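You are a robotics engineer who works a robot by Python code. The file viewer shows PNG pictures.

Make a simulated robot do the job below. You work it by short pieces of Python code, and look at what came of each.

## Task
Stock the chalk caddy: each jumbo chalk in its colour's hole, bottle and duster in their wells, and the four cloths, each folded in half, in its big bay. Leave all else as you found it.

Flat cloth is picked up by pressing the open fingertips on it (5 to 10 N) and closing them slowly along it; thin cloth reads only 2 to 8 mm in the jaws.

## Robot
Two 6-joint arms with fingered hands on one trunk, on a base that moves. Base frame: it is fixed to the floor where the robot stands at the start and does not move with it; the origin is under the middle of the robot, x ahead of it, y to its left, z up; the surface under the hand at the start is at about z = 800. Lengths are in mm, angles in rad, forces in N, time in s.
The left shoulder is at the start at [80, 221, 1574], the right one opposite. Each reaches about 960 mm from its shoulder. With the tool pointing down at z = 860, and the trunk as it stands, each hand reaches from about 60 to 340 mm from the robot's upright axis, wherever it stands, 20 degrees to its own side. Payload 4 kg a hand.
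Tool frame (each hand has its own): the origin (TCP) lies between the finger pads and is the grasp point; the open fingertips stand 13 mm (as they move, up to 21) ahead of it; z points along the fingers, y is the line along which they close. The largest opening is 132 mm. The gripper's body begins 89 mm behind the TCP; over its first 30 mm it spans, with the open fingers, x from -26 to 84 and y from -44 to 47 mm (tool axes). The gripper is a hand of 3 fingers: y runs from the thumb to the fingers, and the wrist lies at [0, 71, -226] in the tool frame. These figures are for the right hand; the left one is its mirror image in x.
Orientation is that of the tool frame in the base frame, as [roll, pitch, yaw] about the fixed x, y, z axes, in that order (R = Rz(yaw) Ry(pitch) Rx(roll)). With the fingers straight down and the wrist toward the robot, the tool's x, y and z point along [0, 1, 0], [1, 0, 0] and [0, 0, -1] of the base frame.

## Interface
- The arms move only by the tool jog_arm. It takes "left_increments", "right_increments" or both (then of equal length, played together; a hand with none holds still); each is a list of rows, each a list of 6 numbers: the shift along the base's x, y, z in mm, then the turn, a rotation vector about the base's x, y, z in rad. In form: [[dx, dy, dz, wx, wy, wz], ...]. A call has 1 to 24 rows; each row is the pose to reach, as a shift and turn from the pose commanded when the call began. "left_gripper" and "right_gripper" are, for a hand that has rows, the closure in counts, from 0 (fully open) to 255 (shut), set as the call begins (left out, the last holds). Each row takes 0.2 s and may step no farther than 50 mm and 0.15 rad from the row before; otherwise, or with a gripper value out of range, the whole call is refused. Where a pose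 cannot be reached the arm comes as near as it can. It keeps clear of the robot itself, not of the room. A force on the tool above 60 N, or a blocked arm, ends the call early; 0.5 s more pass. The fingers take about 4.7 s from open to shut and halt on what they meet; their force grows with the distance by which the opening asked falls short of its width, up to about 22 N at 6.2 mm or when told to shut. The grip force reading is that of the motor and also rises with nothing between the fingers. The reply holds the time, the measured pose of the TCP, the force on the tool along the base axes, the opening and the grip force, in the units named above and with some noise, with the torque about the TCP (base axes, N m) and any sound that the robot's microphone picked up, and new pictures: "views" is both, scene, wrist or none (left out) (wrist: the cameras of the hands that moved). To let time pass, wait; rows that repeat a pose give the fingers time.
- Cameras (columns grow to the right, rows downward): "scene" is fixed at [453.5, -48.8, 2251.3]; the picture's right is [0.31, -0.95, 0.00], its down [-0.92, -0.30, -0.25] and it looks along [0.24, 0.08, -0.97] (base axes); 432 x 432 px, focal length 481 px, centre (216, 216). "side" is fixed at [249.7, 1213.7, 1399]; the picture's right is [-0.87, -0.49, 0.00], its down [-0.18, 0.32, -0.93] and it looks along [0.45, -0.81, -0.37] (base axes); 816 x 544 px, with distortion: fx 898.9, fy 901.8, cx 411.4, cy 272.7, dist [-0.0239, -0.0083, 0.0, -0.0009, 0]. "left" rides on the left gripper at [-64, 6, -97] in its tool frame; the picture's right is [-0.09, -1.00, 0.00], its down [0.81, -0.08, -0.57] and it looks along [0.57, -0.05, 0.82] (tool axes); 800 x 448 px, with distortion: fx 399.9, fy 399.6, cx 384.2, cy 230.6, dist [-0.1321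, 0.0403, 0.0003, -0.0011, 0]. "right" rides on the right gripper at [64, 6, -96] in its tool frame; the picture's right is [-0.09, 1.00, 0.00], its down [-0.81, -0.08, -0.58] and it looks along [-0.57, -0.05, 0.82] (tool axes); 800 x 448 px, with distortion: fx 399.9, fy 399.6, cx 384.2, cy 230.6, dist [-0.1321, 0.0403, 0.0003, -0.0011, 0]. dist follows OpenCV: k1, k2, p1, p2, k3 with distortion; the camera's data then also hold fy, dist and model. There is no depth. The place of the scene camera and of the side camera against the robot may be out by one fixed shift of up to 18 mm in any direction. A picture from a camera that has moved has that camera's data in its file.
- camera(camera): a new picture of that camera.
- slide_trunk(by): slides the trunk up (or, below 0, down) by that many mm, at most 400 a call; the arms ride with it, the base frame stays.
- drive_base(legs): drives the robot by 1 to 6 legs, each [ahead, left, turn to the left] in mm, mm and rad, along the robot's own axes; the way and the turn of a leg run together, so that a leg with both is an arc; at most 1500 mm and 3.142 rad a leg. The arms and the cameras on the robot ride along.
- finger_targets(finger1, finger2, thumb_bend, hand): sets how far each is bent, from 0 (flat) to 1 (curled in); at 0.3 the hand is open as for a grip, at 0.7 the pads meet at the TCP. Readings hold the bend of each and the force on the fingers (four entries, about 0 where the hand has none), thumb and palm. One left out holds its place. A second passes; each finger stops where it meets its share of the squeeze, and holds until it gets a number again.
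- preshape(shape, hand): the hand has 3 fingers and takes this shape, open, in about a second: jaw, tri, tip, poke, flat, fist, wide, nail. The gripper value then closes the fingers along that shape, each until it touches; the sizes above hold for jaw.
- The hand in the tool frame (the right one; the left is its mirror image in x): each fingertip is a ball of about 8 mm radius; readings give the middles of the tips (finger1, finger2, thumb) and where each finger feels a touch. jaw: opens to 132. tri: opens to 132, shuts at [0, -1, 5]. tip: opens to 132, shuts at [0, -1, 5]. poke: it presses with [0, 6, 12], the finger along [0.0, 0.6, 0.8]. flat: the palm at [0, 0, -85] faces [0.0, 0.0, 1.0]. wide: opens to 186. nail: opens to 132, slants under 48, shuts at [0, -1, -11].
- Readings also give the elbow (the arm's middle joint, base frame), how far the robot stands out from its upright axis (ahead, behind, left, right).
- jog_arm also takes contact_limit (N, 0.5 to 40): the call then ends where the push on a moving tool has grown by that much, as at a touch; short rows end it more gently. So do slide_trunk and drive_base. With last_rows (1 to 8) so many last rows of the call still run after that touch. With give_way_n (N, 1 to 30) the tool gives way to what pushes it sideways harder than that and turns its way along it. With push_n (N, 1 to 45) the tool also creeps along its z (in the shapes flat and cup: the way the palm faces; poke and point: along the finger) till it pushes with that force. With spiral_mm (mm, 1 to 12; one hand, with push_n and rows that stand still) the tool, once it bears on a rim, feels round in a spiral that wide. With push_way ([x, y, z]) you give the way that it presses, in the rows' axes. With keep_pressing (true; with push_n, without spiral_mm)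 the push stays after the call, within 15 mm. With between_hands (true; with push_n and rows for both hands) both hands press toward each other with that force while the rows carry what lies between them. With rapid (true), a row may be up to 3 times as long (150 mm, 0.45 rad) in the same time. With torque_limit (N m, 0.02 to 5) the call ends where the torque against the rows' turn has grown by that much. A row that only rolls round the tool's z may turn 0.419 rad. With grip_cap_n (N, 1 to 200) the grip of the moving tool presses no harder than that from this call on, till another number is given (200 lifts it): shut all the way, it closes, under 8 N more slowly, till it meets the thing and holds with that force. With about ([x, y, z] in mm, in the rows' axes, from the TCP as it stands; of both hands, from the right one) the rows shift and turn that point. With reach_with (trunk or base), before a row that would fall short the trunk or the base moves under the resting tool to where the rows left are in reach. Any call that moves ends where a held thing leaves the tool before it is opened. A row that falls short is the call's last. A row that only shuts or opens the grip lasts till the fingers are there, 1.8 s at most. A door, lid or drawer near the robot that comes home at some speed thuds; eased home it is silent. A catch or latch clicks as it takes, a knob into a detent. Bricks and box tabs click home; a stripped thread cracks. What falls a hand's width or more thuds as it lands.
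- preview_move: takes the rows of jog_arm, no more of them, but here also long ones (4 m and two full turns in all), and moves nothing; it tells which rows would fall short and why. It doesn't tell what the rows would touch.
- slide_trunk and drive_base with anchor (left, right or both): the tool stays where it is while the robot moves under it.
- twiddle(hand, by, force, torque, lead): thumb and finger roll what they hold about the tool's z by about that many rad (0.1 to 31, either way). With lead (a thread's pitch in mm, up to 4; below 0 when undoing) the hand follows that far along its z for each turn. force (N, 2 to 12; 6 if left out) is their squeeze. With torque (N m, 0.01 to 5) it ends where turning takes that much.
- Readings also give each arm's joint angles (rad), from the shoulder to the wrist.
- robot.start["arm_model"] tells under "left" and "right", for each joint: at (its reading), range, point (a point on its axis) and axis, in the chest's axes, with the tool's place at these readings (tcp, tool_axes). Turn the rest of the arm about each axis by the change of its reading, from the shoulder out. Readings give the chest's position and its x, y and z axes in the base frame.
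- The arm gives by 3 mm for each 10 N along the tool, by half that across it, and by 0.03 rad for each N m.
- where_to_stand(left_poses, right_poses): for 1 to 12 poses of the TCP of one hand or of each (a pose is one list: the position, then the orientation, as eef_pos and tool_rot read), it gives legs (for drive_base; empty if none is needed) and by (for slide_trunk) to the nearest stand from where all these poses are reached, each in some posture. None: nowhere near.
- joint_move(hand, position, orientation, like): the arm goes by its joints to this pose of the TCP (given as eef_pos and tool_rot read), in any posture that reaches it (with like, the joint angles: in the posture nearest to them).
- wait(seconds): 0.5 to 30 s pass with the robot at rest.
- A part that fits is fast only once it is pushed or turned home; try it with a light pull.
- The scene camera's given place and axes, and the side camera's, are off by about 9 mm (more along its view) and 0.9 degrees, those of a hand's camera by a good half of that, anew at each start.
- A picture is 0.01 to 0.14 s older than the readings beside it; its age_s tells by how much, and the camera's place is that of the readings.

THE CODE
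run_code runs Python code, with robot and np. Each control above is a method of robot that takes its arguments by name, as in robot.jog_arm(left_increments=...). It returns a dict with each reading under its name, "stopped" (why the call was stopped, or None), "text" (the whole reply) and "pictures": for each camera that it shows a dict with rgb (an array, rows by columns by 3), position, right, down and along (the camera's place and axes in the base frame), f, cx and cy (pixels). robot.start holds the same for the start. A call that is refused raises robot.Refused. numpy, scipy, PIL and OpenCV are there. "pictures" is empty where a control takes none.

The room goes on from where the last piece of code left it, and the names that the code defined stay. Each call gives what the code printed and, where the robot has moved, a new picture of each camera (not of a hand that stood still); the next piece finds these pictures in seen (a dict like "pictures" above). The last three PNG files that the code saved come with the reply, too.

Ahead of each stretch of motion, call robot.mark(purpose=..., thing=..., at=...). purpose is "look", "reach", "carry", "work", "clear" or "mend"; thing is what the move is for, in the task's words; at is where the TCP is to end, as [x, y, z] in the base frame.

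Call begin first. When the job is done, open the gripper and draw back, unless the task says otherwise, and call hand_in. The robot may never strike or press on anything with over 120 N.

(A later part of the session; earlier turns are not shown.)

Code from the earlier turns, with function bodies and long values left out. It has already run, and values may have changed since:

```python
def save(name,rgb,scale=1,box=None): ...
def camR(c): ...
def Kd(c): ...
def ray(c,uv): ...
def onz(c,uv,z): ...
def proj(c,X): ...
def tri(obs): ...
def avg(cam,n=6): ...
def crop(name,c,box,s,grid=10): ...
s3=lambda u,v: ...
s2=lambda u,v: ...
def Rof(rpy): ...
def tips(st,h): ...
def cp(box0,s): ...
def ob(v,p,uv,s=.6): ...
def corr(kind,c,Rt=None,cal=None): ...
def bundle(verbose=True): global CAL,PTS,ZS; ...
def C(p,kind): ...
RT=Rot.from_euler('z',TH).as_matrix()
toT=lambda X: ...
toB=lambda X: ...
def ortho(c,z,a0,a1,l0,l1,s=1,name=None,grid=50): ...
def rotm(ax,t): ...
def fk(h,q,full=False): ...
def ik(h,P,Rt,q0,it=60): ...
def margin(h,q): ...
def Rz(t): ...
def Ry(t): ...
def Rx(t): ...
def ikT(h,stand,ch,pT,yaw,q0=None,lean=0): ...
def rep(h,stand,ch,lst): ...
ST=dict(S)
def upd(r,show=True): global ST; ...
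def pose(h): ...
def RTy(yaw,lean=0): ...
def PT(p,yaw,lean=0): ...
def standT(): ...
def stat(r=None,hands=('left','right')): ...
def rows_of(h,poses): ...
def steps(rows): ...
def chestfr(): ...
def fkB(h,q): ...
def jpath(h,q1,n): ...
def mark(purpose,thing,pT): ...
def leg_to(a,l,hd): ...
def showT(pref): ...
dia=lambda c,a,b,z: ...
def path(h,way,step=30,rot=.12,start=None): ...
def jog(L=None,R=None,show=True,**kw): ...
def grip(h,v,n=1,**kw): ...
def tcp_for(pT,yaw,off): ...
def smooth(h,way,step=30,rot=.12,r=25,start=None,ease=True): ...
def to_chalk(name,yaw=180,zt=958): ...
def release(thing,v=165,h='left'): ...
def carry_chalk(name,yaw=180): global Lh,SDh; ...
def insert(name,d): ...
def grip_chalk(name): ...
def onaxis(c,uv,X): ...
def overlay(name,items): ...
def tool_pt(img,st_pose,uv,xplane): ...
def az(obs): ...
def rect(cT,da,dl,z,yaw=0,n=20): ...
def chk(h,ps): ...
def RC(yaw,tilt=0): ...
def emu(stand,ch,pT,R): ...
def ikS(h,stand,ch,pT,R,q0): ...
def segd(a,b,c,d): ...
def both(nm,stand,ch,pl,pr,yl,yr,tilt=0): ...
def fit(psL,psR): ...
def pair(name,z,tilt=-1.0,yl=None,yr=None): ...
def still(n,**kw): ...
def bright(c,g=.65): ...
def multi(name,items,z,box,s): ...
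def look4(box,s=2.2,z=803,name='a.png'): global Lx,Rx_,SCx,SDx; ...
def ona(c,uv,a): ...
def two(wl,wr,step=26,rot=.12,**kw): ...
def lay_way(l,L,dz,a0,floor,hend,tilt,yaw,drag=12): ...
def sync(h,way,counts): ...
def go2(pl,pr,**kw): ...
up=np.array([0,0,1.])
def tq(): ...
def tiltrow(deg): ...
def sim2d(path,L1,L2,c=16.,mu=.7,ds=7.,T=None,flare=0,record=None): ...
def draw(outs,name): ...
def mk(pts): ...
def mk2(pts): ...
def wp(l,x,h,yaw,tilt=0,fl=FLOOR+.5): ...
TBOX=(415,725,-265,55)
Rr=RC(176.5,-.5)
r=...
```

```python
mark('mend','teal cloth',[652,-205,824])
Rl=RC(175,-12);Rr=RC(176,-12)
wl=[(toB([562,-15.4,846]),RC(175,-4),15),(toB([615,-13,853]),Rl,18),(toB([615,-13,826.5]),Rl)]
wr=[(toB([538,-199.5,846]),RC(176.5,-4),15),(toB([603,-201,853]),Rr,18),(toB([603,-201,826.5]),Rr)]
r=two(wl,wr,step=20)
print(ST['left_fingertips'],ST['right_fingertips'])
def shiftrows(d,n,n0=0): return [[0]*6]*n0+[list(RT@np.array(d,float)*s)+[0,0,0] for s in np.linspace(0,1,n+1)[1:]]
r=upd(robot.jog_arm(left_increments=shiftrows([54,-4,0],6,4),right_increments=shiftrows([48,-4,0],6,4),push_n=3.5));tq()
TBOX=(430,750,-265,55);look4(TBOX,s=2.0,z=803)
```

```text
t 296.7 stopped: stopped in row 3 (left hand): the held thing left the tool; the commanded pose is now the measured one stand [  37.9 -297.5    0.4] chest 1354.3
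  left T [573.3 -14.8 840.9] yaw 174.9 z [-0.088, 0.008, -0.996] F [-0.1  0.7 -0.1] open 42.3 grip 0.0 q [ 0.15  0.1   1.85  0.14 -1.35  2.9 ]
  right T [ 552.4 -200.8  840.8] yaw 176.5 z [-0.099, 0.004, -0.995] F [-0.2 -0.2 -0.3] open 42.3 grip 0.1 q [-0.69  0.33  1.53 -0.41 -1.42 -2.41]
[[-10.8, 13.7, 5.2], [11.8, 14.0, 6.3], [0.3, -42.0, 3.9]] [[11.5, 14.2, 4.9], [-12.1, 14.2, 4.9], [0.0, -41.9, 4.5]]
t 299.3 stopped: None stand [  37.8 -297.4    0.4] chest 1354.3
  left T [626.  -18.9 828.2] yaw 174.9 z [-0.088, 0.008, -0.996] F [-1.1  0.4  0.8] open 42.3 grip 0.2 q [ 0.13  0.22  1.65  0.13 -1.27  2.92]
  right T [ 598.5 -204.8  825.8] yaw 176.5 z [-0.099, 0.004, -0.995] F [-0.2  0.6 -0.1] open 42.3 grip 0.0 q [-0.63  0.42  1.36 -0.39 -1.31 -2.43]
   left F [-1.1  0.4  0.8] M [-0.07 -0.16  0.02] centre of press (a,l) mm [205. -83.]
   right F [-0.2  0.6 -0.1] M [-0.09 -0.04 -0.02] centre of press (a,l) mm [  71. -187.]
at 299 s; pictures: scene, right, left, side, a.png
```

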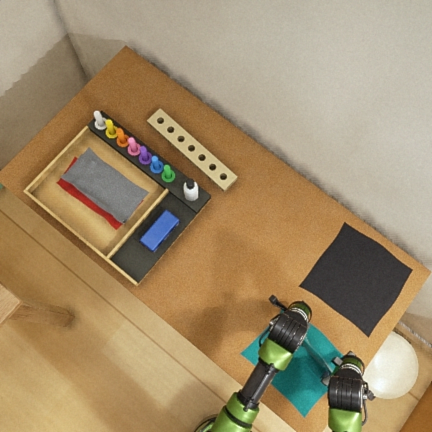

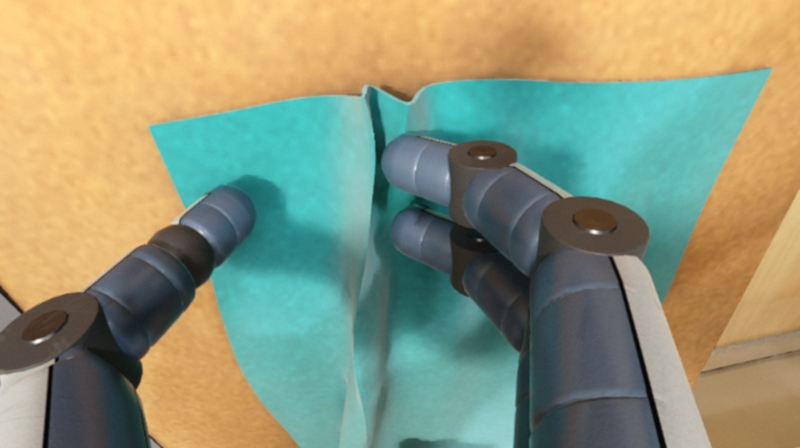

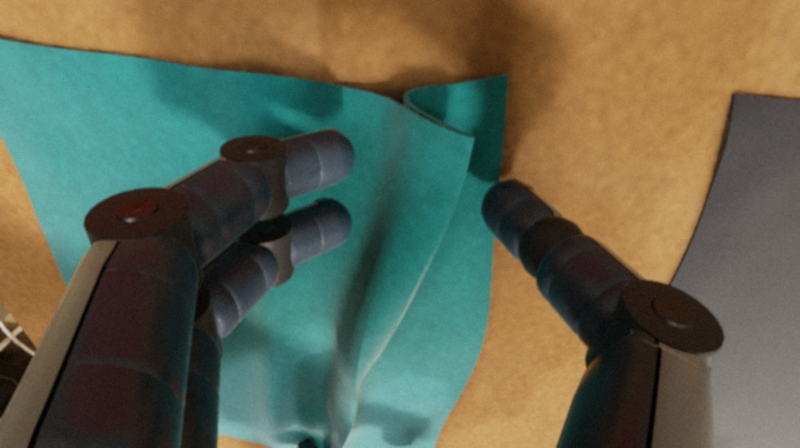

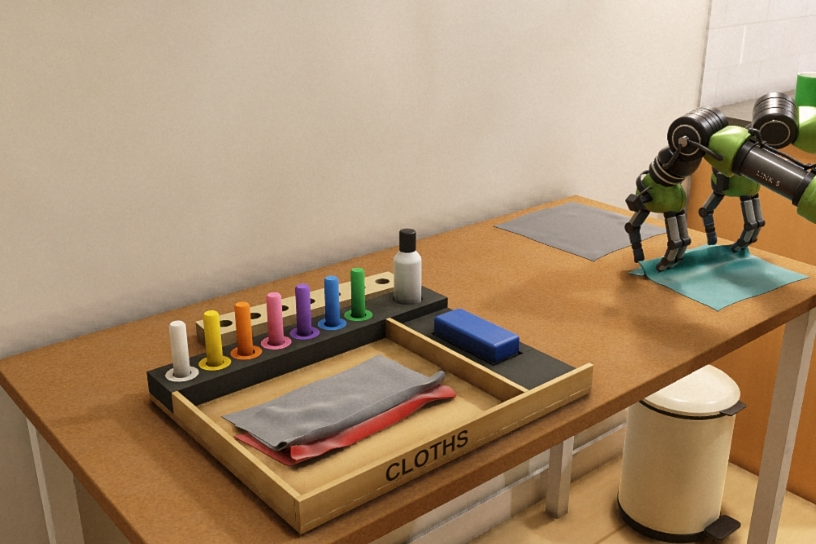

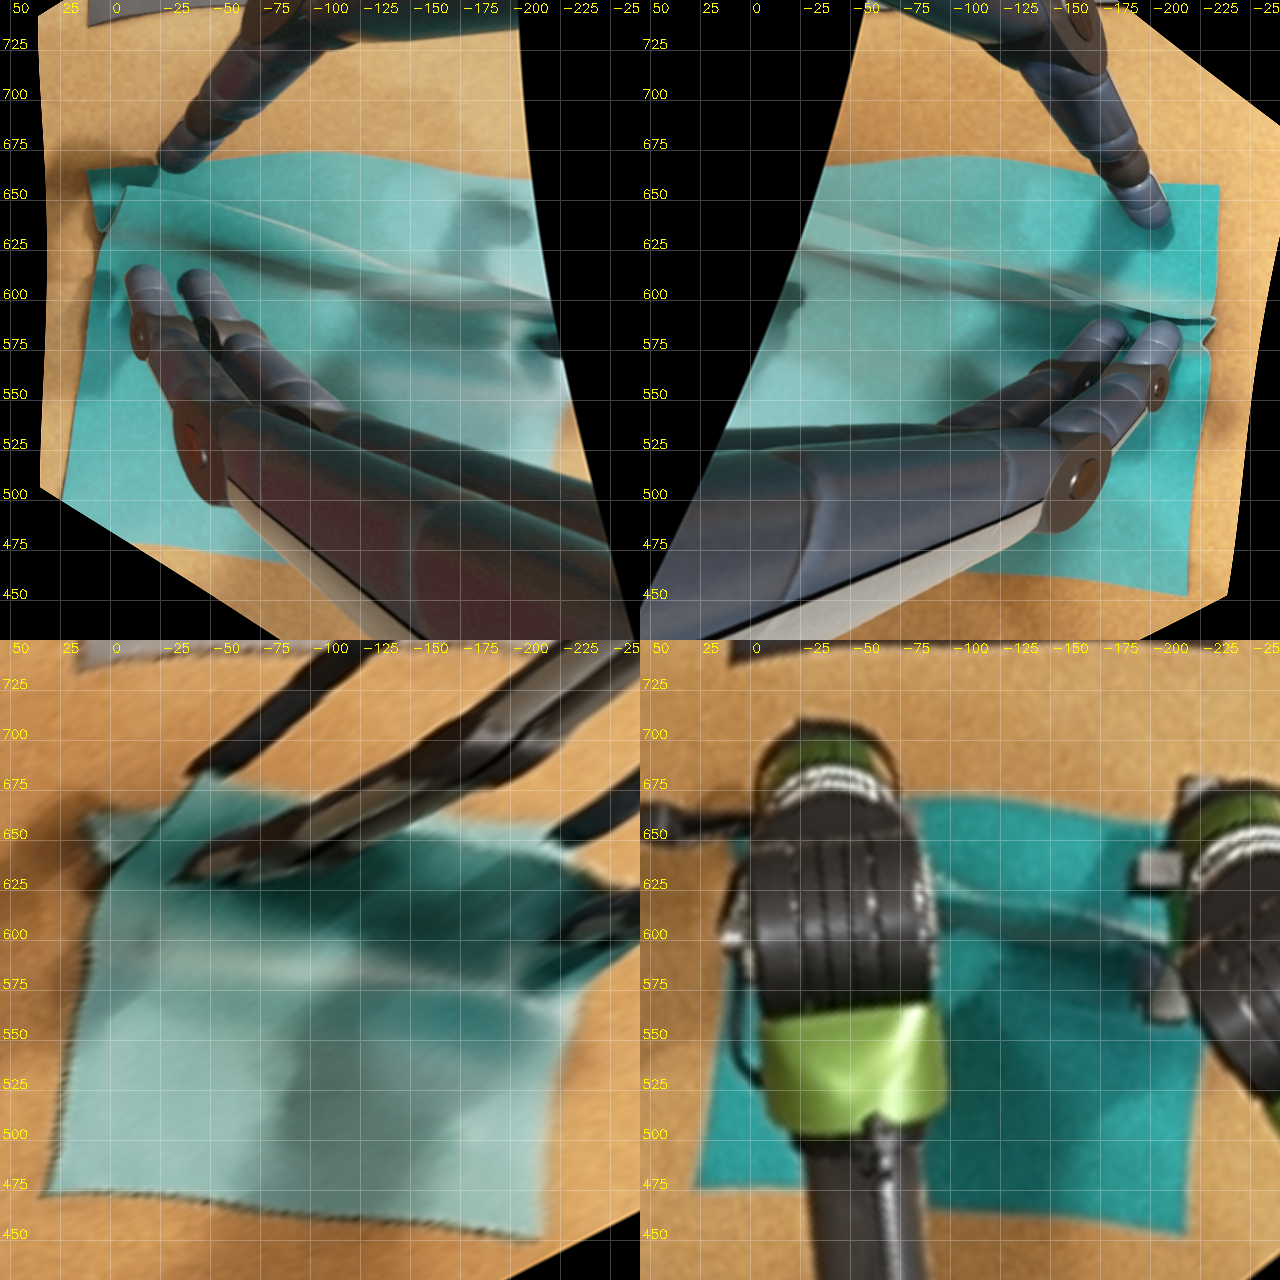

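```python
Rl=RC(175,-12);Rr=RC(176,-12)
r=jog([(toB([623,-20,831]),RC(175,-8.5)),(toB([620.5,-21,829]),Rl),(toB([620,-21,826.5]),Rl)],[(toB([600,-203,829]),RC(176,-9)),(toB([601,-202,828]),Rr),(toB([602,-201,826.5]),Rr)])
assert not r['stopped']
r=upd(robot.jog_arm(left_increments=[[0]*6]*4,right_increments=[[0]*6]*4,push_n=3.5));tq()
assert not r['stopped'] and min(ST['left_force'][2],ST['right_force'][2])>2
r=upd(robot.jog_arm(left_increments=shiftrows([60,-3,0],6),right_increments=shiftrows([48,-3,0],6),push_n=3.5));tq()
look4(TBOX,s=2.0,z=803)
```

```text
t 300.7 stopped: None stand [  37.7 -297.5    0.4] chest 1354.3
  left T [620.1 -21.  826. ] yaw 174.9 z [-0.21, 0.017, -0.977] F [0.2 1.1 1.2] open 42.3 grip 0.0 q [ 0.11  0.28  1.57  0.1  -1.38  2.94]
  right T [ 602.2 -201.2  826.6] yaw 175.9 z [-0.209, 0.015, -0.978] F [ 0.1  0.  -0.2] open 42.3 grip 0.0 q [-0.6   0.49  1.25 -0.3  -1.36 -2.46]
t 301.8 stopped: None stand [  37.8 -297.4    0.4] chest 1354.5
  left T [619.2 -20.8 824. ] yaw 174.9 z [-0.209, 0.017, -0.978] F [ 0.4 -0.1  2. ] open 42.3 grip 0.1 q [ 0.11  0.28  1.57  0.1  -1.37  2.94]
  right T [ 601.5 -200.8  823.6] yaw 175.9 z [-0.203, 0.017, -0.979] F [0.3 0.1 3.6] open 41.8 grip 0.1 q [-0.6   0.49  1.25 -0.31 -1.35 -2.45]
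   left F [ 0.4 -0.1  2. ] M [-0.08 -0.03  0.01] centre of press (a,l) mm [ 16. -42.]
   right F [0.3 0.1 3.6] M [-0.   -0.19  0.01] centre of press (a,l) mm [54. -0.]
Traceback (most recent call last):
  File "code107", line 6, in <module>
    assert not r['stopped'] and min(ST['left_force'][2],ST['right_force'][2])>2
           ^^^^^^^^^^^^^^^^^^^^^^^^^^^^^^^^^^^^^^^^^^^^^^^^^^^^^^^^^^^^^^^^^^^^
AssertionError
at 302 s; pictures: scene, right, left, side
```

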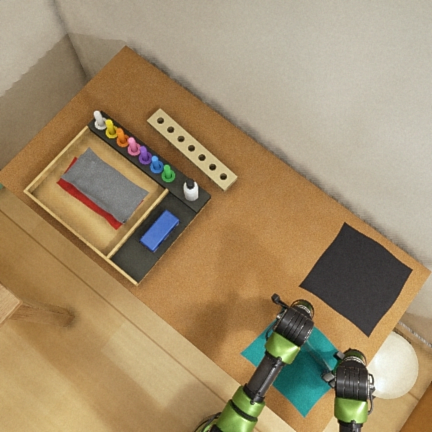

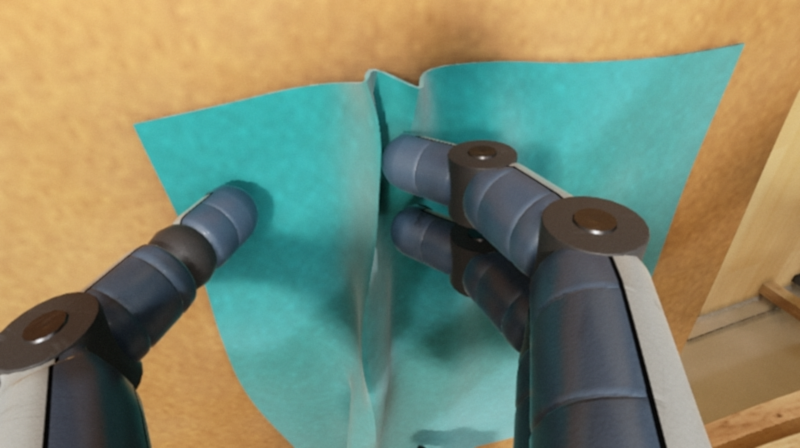

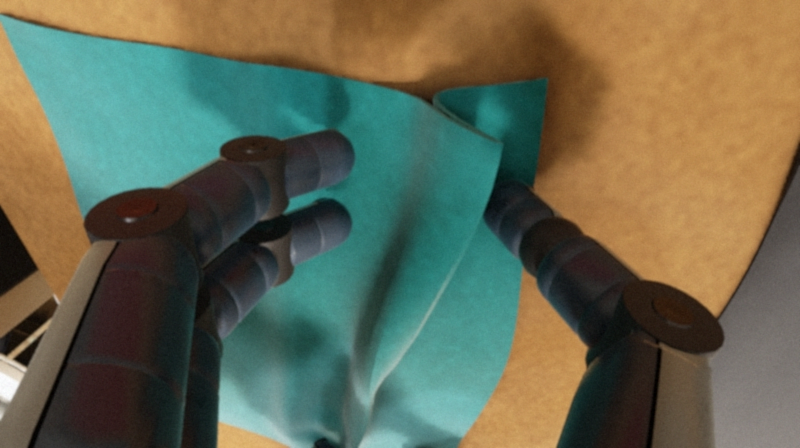

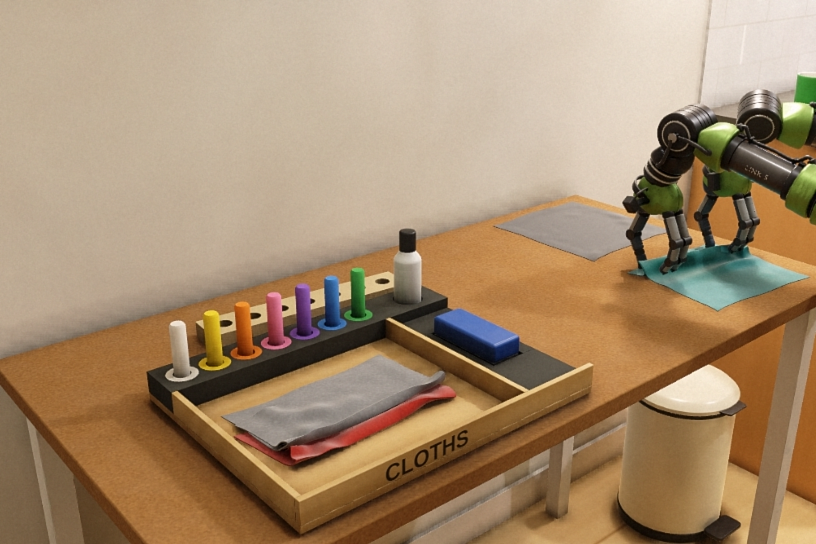

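```python
Lr,Rr_=shiftrows([60,-2,0],6,2),shiftrows([48,-3,0],6,2)
print(robot.preview_move(left_increments=Lr,right_increments=Rr_)['text'][:200])
r=upd(robot.jog_arm(left_increments=Lr,right_increments=Rr_,push_n=4));tq()
look4(TBOX,s=2.0,z=803)
```

```text
every row is in reach
left fingertips at the last pose, as now bent (base frame): [[619.0, -244.0, 821.0], [608.0, -266.0, 820.0], [663.0, -279.0, 810.0]]
right fingertips at the last pose, as now ben
t 304.0 stopped: None stand [  37.7 -297.5    0.4] chest 1354.3
  left T [677.5 -22.6 822.5] yaw 174.9 z [-0.196, 0.018, -0.981] F [-3.2  0.6  8.6] open 47.6 grip 3.8 q [ 0.1   0.44  1.32  0.1  -1.27  2.94]
  right T [ 646.5 -202.6  821.2] yaw 176.0 z [-0.202, 0.017, -0.979] F [-5.2  1.   8.1] open 34.2 grip 0.2 q [-0.56  0.61  1.03 -0.3  -1.25 -2.47]
   left F [-3.2  0.6  8.6] M [-0.08 -0.41  0.05] centre of press (a,l) mm [48. -9.]
   right F [-5.2  1.   8.1] M [-0.02 -0.1   0.02] centre of press (a,l) mm [13. -3.]
at 304 s; pictures: scene, right, left, side, a.png
```

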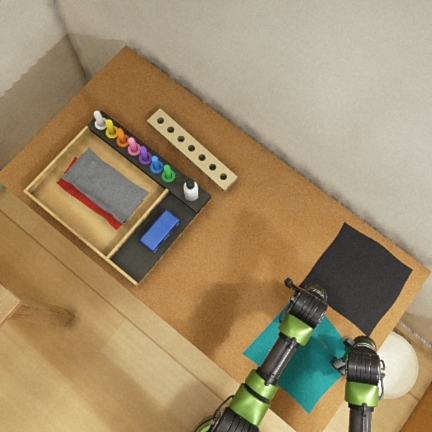

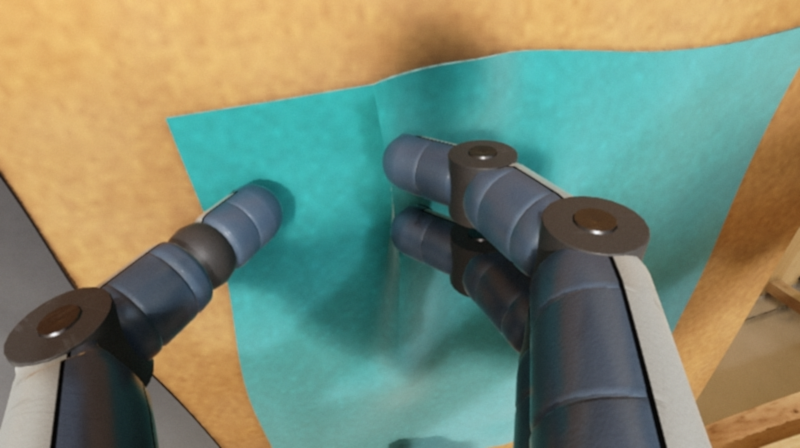

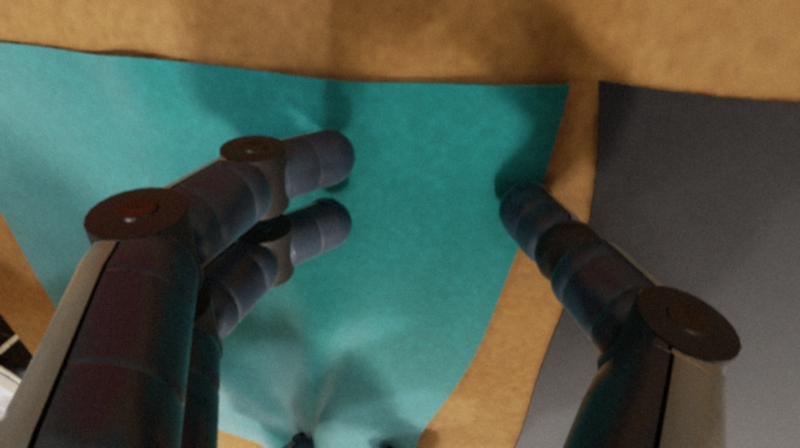

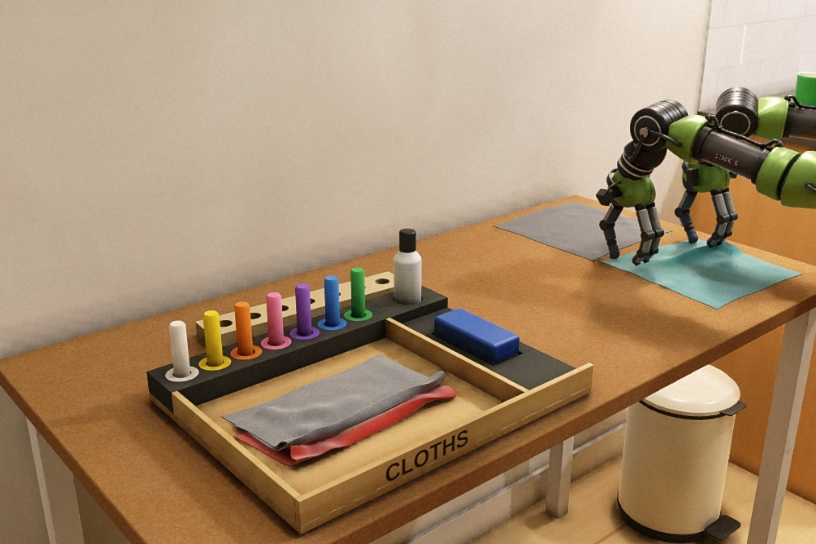

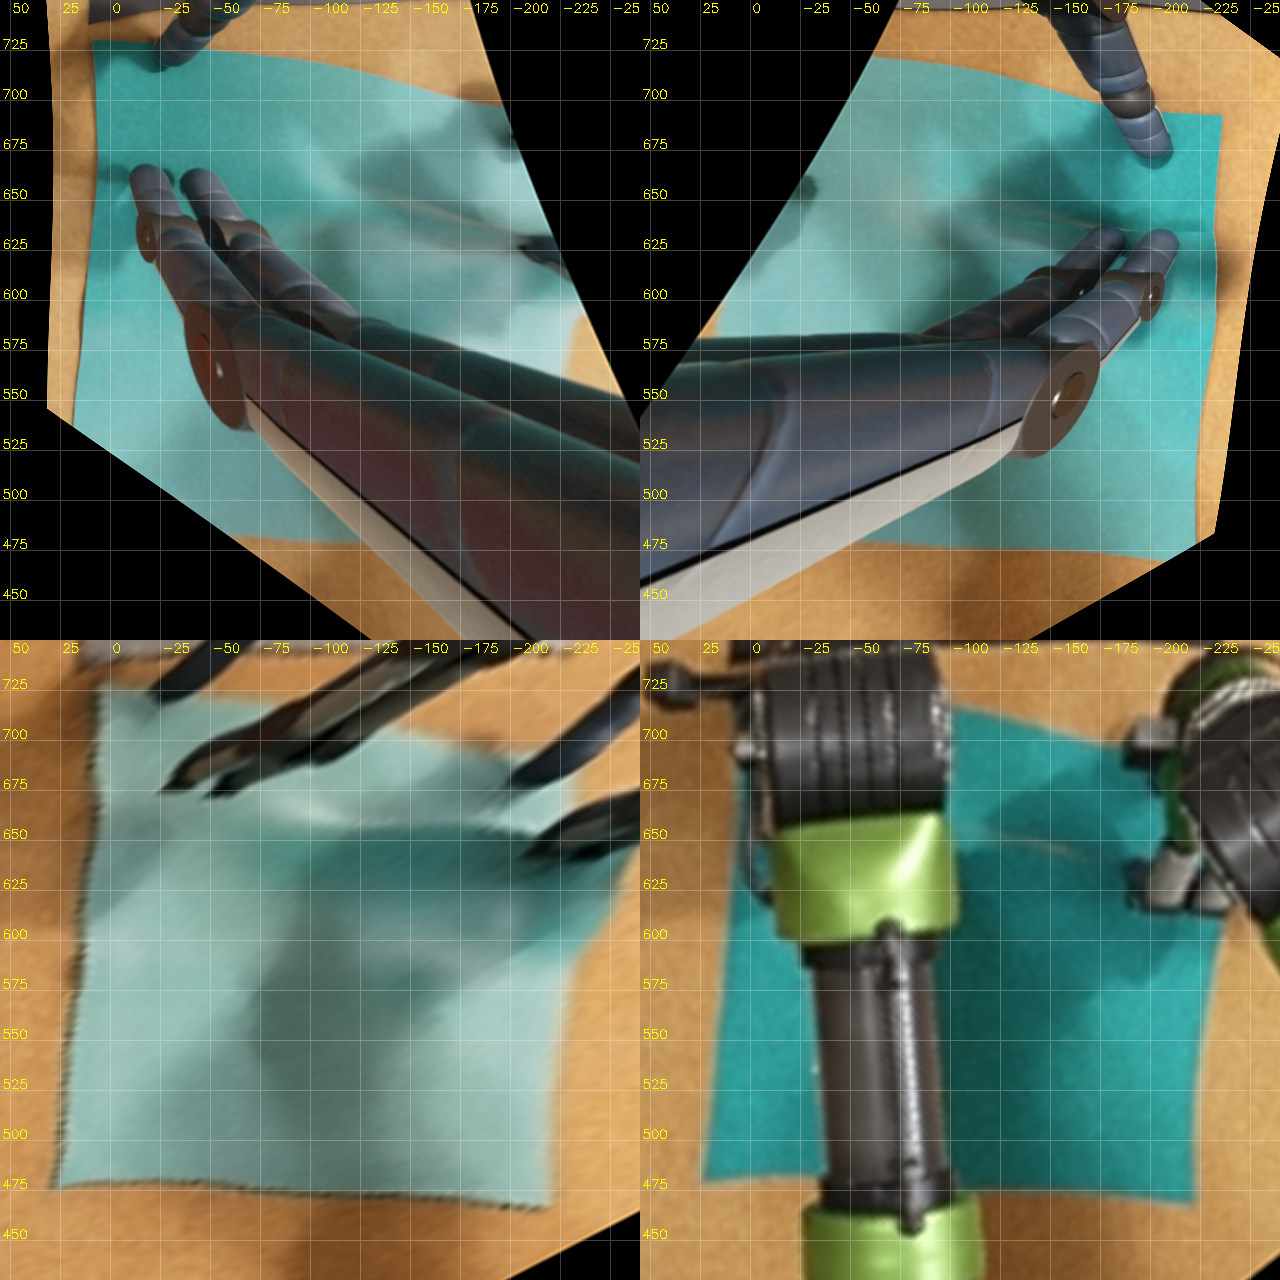

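```python
p,R=pose('right');ab=R@np.array(ST['right_fingertips'][2])
ax=RT@Rz(np.radians(-4))@np.array([0,1.,0])
rows=[list(RT@np.array([d,-d*.07,dzz]))+list(ax*np.radians(t)) for d,dzz,t in[(0,.7,4),(2,1.2,8),(9,1.2,9),(16,1.2,9),(22,1.2,9),(27,1.2,9)]]
pv=robot.preview_move(right_increments=rows)['text'];print(pv[:100]);assert pv.startswith('every')
r=upd(robot.jog_arm(right_increments=rows,about=[float(v) for v in ab],push_n=3.5));tq()
look4(TBOX,s=2.0,z=803)
```

```text
every row is in reach
right fingertips at the last pose, as now bent (base frame): [[539.0, -436.0, 
t 305.4 stopped: stopped in row 5 (right hand): the held thing left the tool; the commanded pose is now the measured one stand [  37.7 -297.5    0.4] chest 1354.4
  left T [679.1 -22.3 823.2] yaw 174.9 z [-0.192, 0.017, -0.981] F [1.9 0.8 6.3] open 49.0 grip 2.6 q [ 0.1   0.43  1.33  0.1  -1.27  2.94]
  right T [ 657.5 -202.9  826.9] yaw 176.1 z [-0.347, 0.022, -0.937] F [-1.6 -0.2  6.5] open 35.7 grip 0.1 q [-0.51  0.77  0.77 -0.2  -1.26 -2.52]
   left F [1.9 0.8 6.3] M [-0.06 -0.12  0.06] centre of press (a,l) mm [ 19. -10.]
   right F [-1.6 -0.2  6.5] M [-0.07 -0.05 -0.01] centre of press (a,l) mm [  7. -10.]
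at 305 s; pictures: scene, right, side, a.png
```

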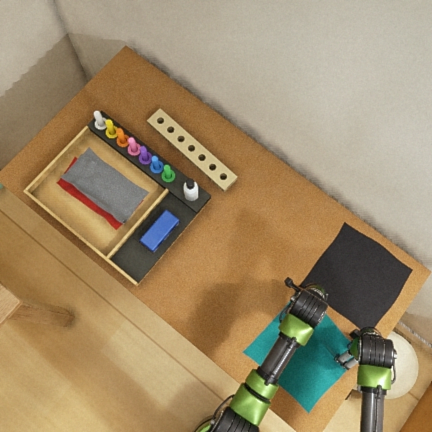

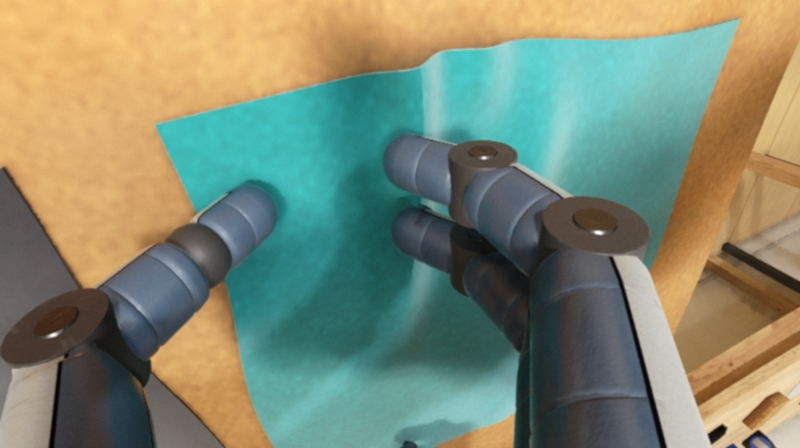

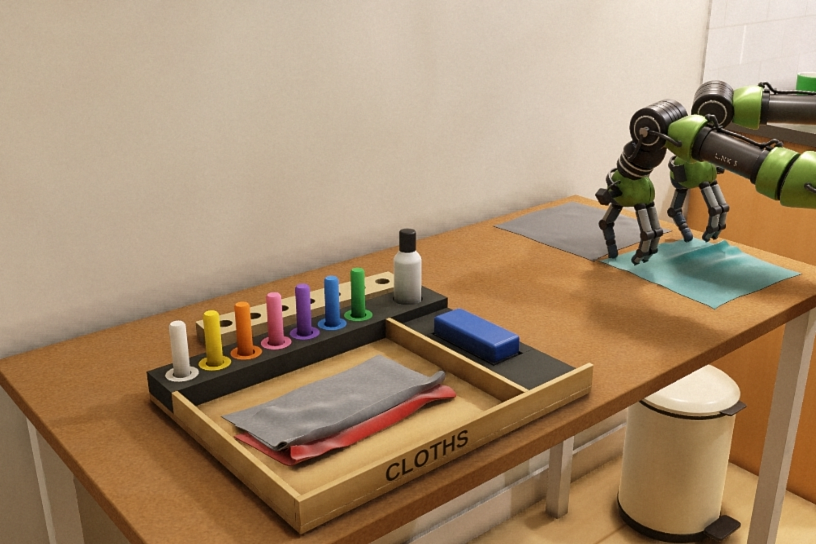

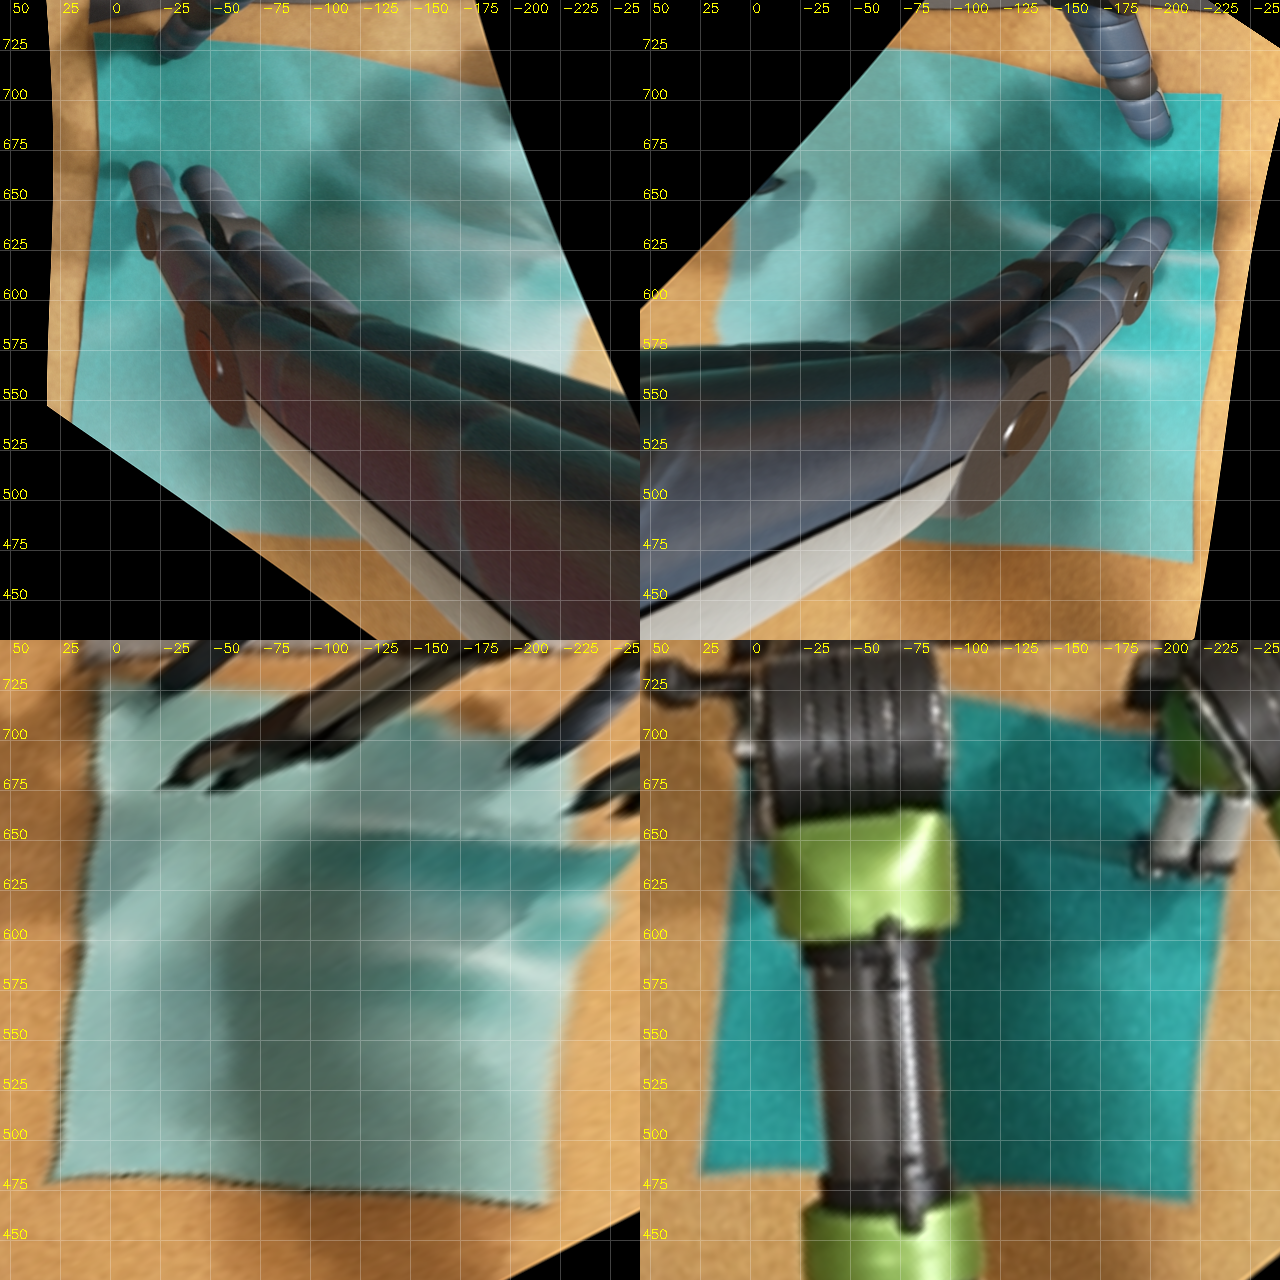

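```python
rows=shiftrows([21,-1.5,0],4)
pv=robot.preview_move(right_increments=rows)['text'];assert pv.startswith('every'),pv
r=upd(robot.jog_arm(right_increments=rows,push_n=3.5));tq();print(ST['left_fingertips'],ST['right_fingertips'],ST['left_bend'],ST['right_bend'])
look4(TBOX,s=2.0,z=803)
```

```text
t 306.7 stopped: None stand [  37.7 -297.5    0.4] chest 1354.4
  left T [680.9 -22.7 823.8] yaw 174.9 z [-0.187, 0.015, -0.982] F [ 3.2 -0.2  5.7] open 34.8 grip 2.4 q [ 0.1   0.43  1.33  0.1  -1.26  2.94]
  right T [ 678.1 -203.7  825.7] yaw 176.1 z [-0.353, 0.022, -0.935] F [-5.4  0.6  7.7] open 33.1 grip 0.0 q [-0.5   0.88  0.56 -0.2  -1.16 -2.52]
   left F [ 3.2 -0.2  5.7] M [-0.05 -0.33  0.05] centre of press (a,l) mm [58. -8.]
   right F [-5.4  0.6  7.7] M [ 0.   -0.12  0.02] centre of press (a,l) mm [15.  0.]
[[-10.8, 13.7, 5.2], [11.8, 14.0, 6.3], [0.2, -33.7, 6.8]] [[11.5, 14.2, 4.9], [-12.1, 14.2, 4.9], [-0.1, -33.4, 2.7]] [0.66, 0.66, 0.59] [0.66, 0.66, 0.54]
at 307 s; pictures: scene, right, left, side, a.png
```

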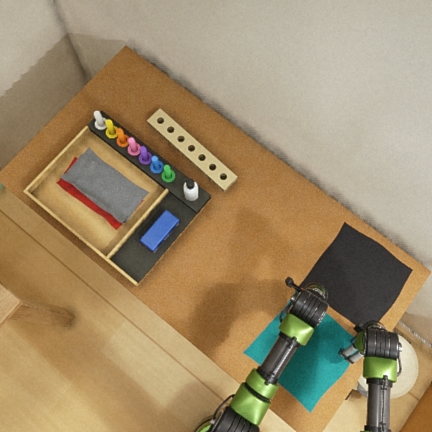

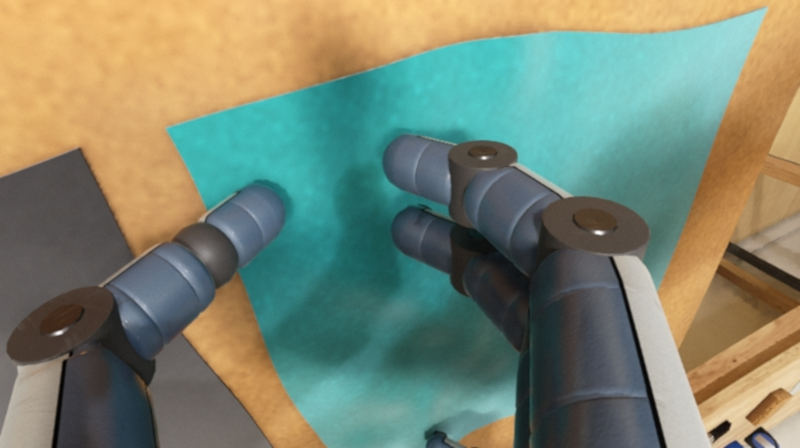

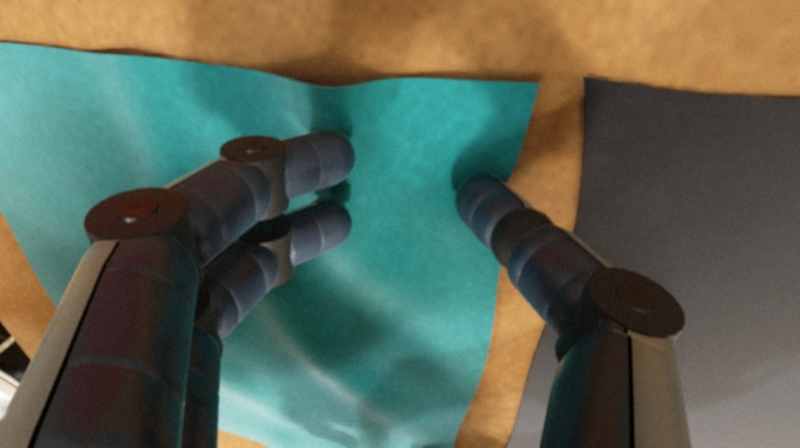

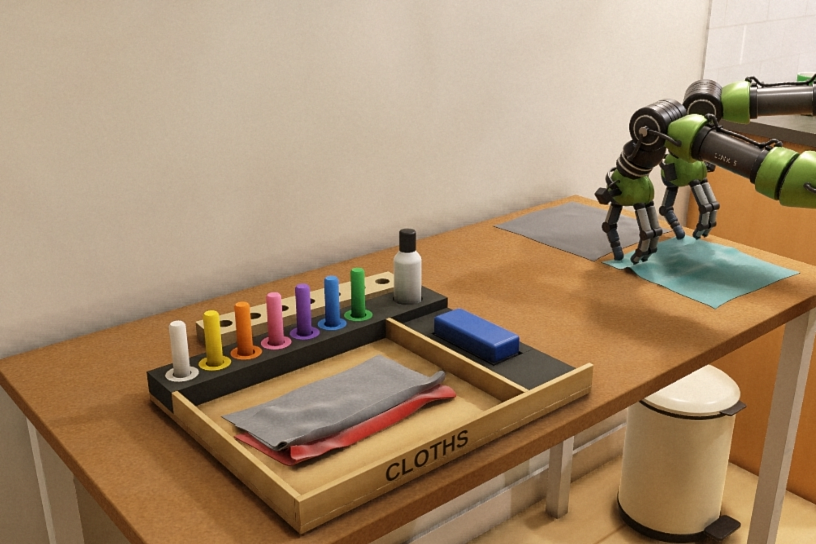

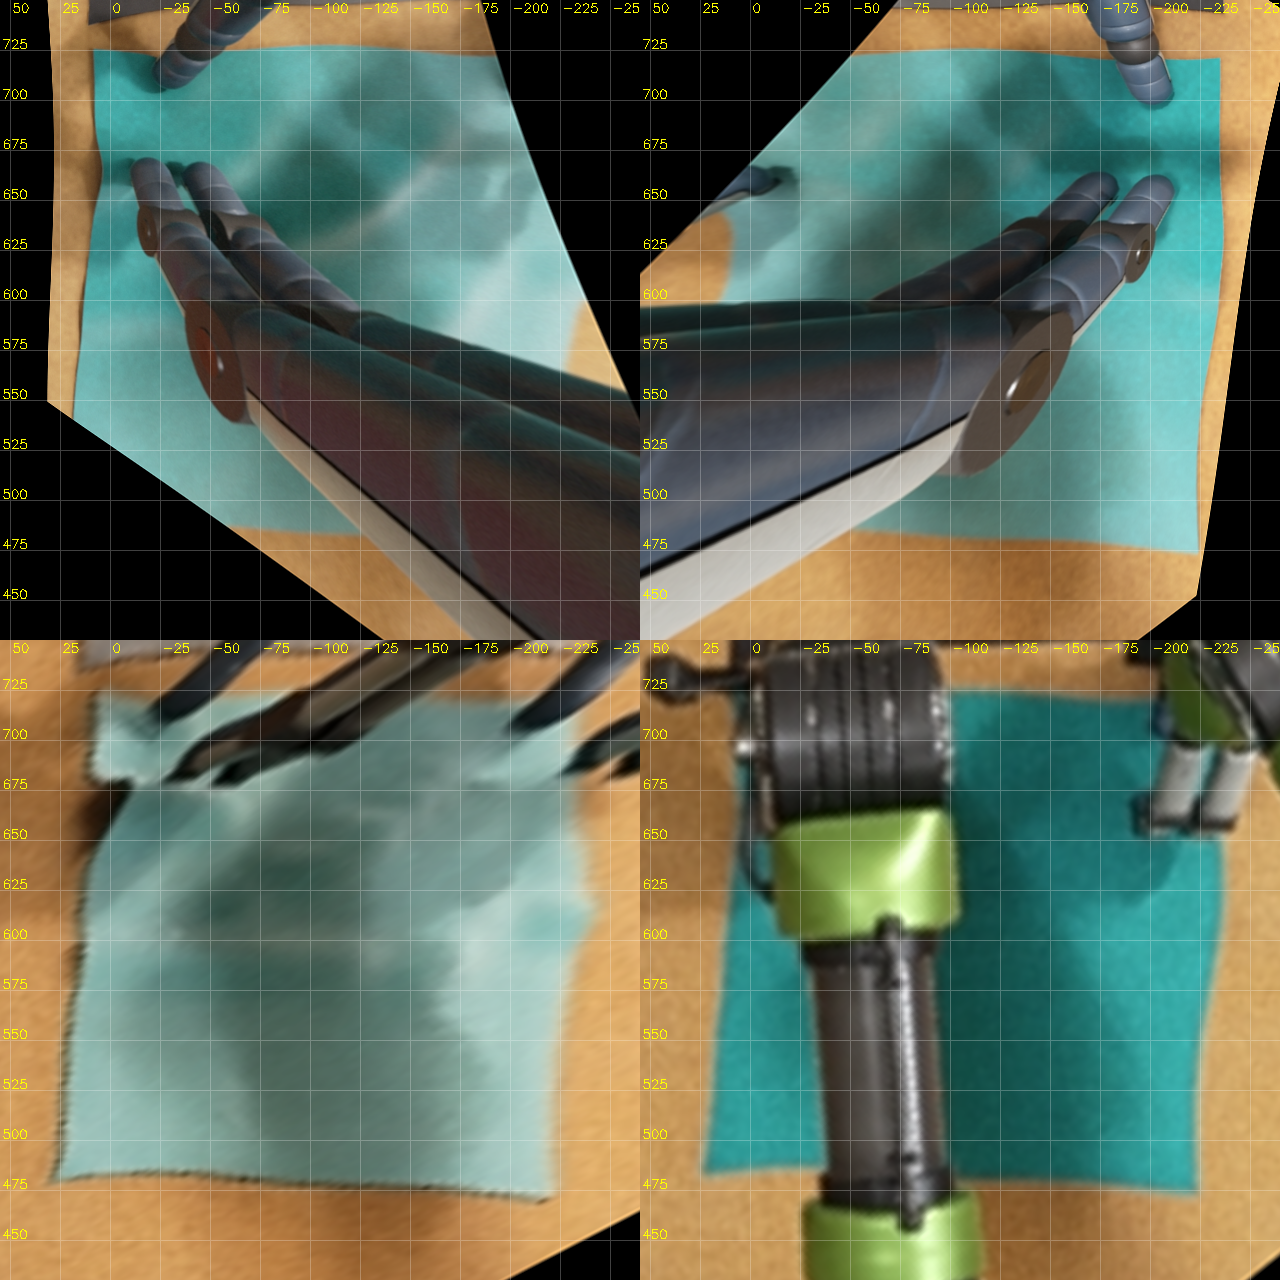

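```python
mark('reach','teal cloth',[584.5,-203,815])
Rl=RC(175,-.5);Rr=RC(176.5,-.5)
pl=toB([596,-18,818.5]);pr=toB([584.5,-203,818.5])
wl=[(toB([676,-22,838]),RC(175,-10),10),(pl+up*20,Rl,14),(pl,Rl)]
wr=[(toB([674,-203.5,841]),RC(176,-18),10),(pr+up*20,Rr,14),(pr,Rr)]
r=two(wl,wr,step=22)
if r['stopped']:
    k=0 if pose('left')[0][2]<833 and toT(pose('left')[0])[0]>660 else 1
    r=two(wl[k:],wr[k:],step=22)
print(ST['left_fingertips'],ST['right_fingertips'],ST['left_bend'],ST['right_bend']);tq()
look4(TBOX,s=2.0,z=803)
```

```text
t 308.6 stopped: None stand [  37.8 -297.4    0.4] chest 1354.5
  left T [594.7 -17.9 817.8] yaw 174.7 z [-0.014, 0.001, -1.0] F [0.1 0.6 5.8] open 31.0 grip 0.0 q [ 0.15  0.09  1.77  0.17 -1.19  2.89]
  right T [ 584.6 -204.1  816.2] yaw 176.6 z [-0.008, 0.006, -1.0] F [-0.5 -0.6  0.4] open 42.3 grip 0.1 q [-0.67  0.34  1.43 -0.47 -1.25 -2.37]
[[-10.8, 13.7, 5.2], [11.8, 14.0, 6.3], [-0.3, -29.7, 6.8]] [[11.5, 14.2, 4.9], [-12.1, 14.2, 4.9], [0.2, -42.5, 3.8]] [0.66, 0.66, 0.6] [0.66, 0.66, 0.5]
   left F [0.1 0.6 5.8] M [-0.07 -0.26  0.04] centre of press (a,l) mm [ 45. -12.]
   right F [-0.5 -0.6  0.4] M [ 0.12 -0.06  0.03] centre of press (a,l) mm [123. 239.]
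at 309 s; pictures: scene, right, left, side, a.png
```

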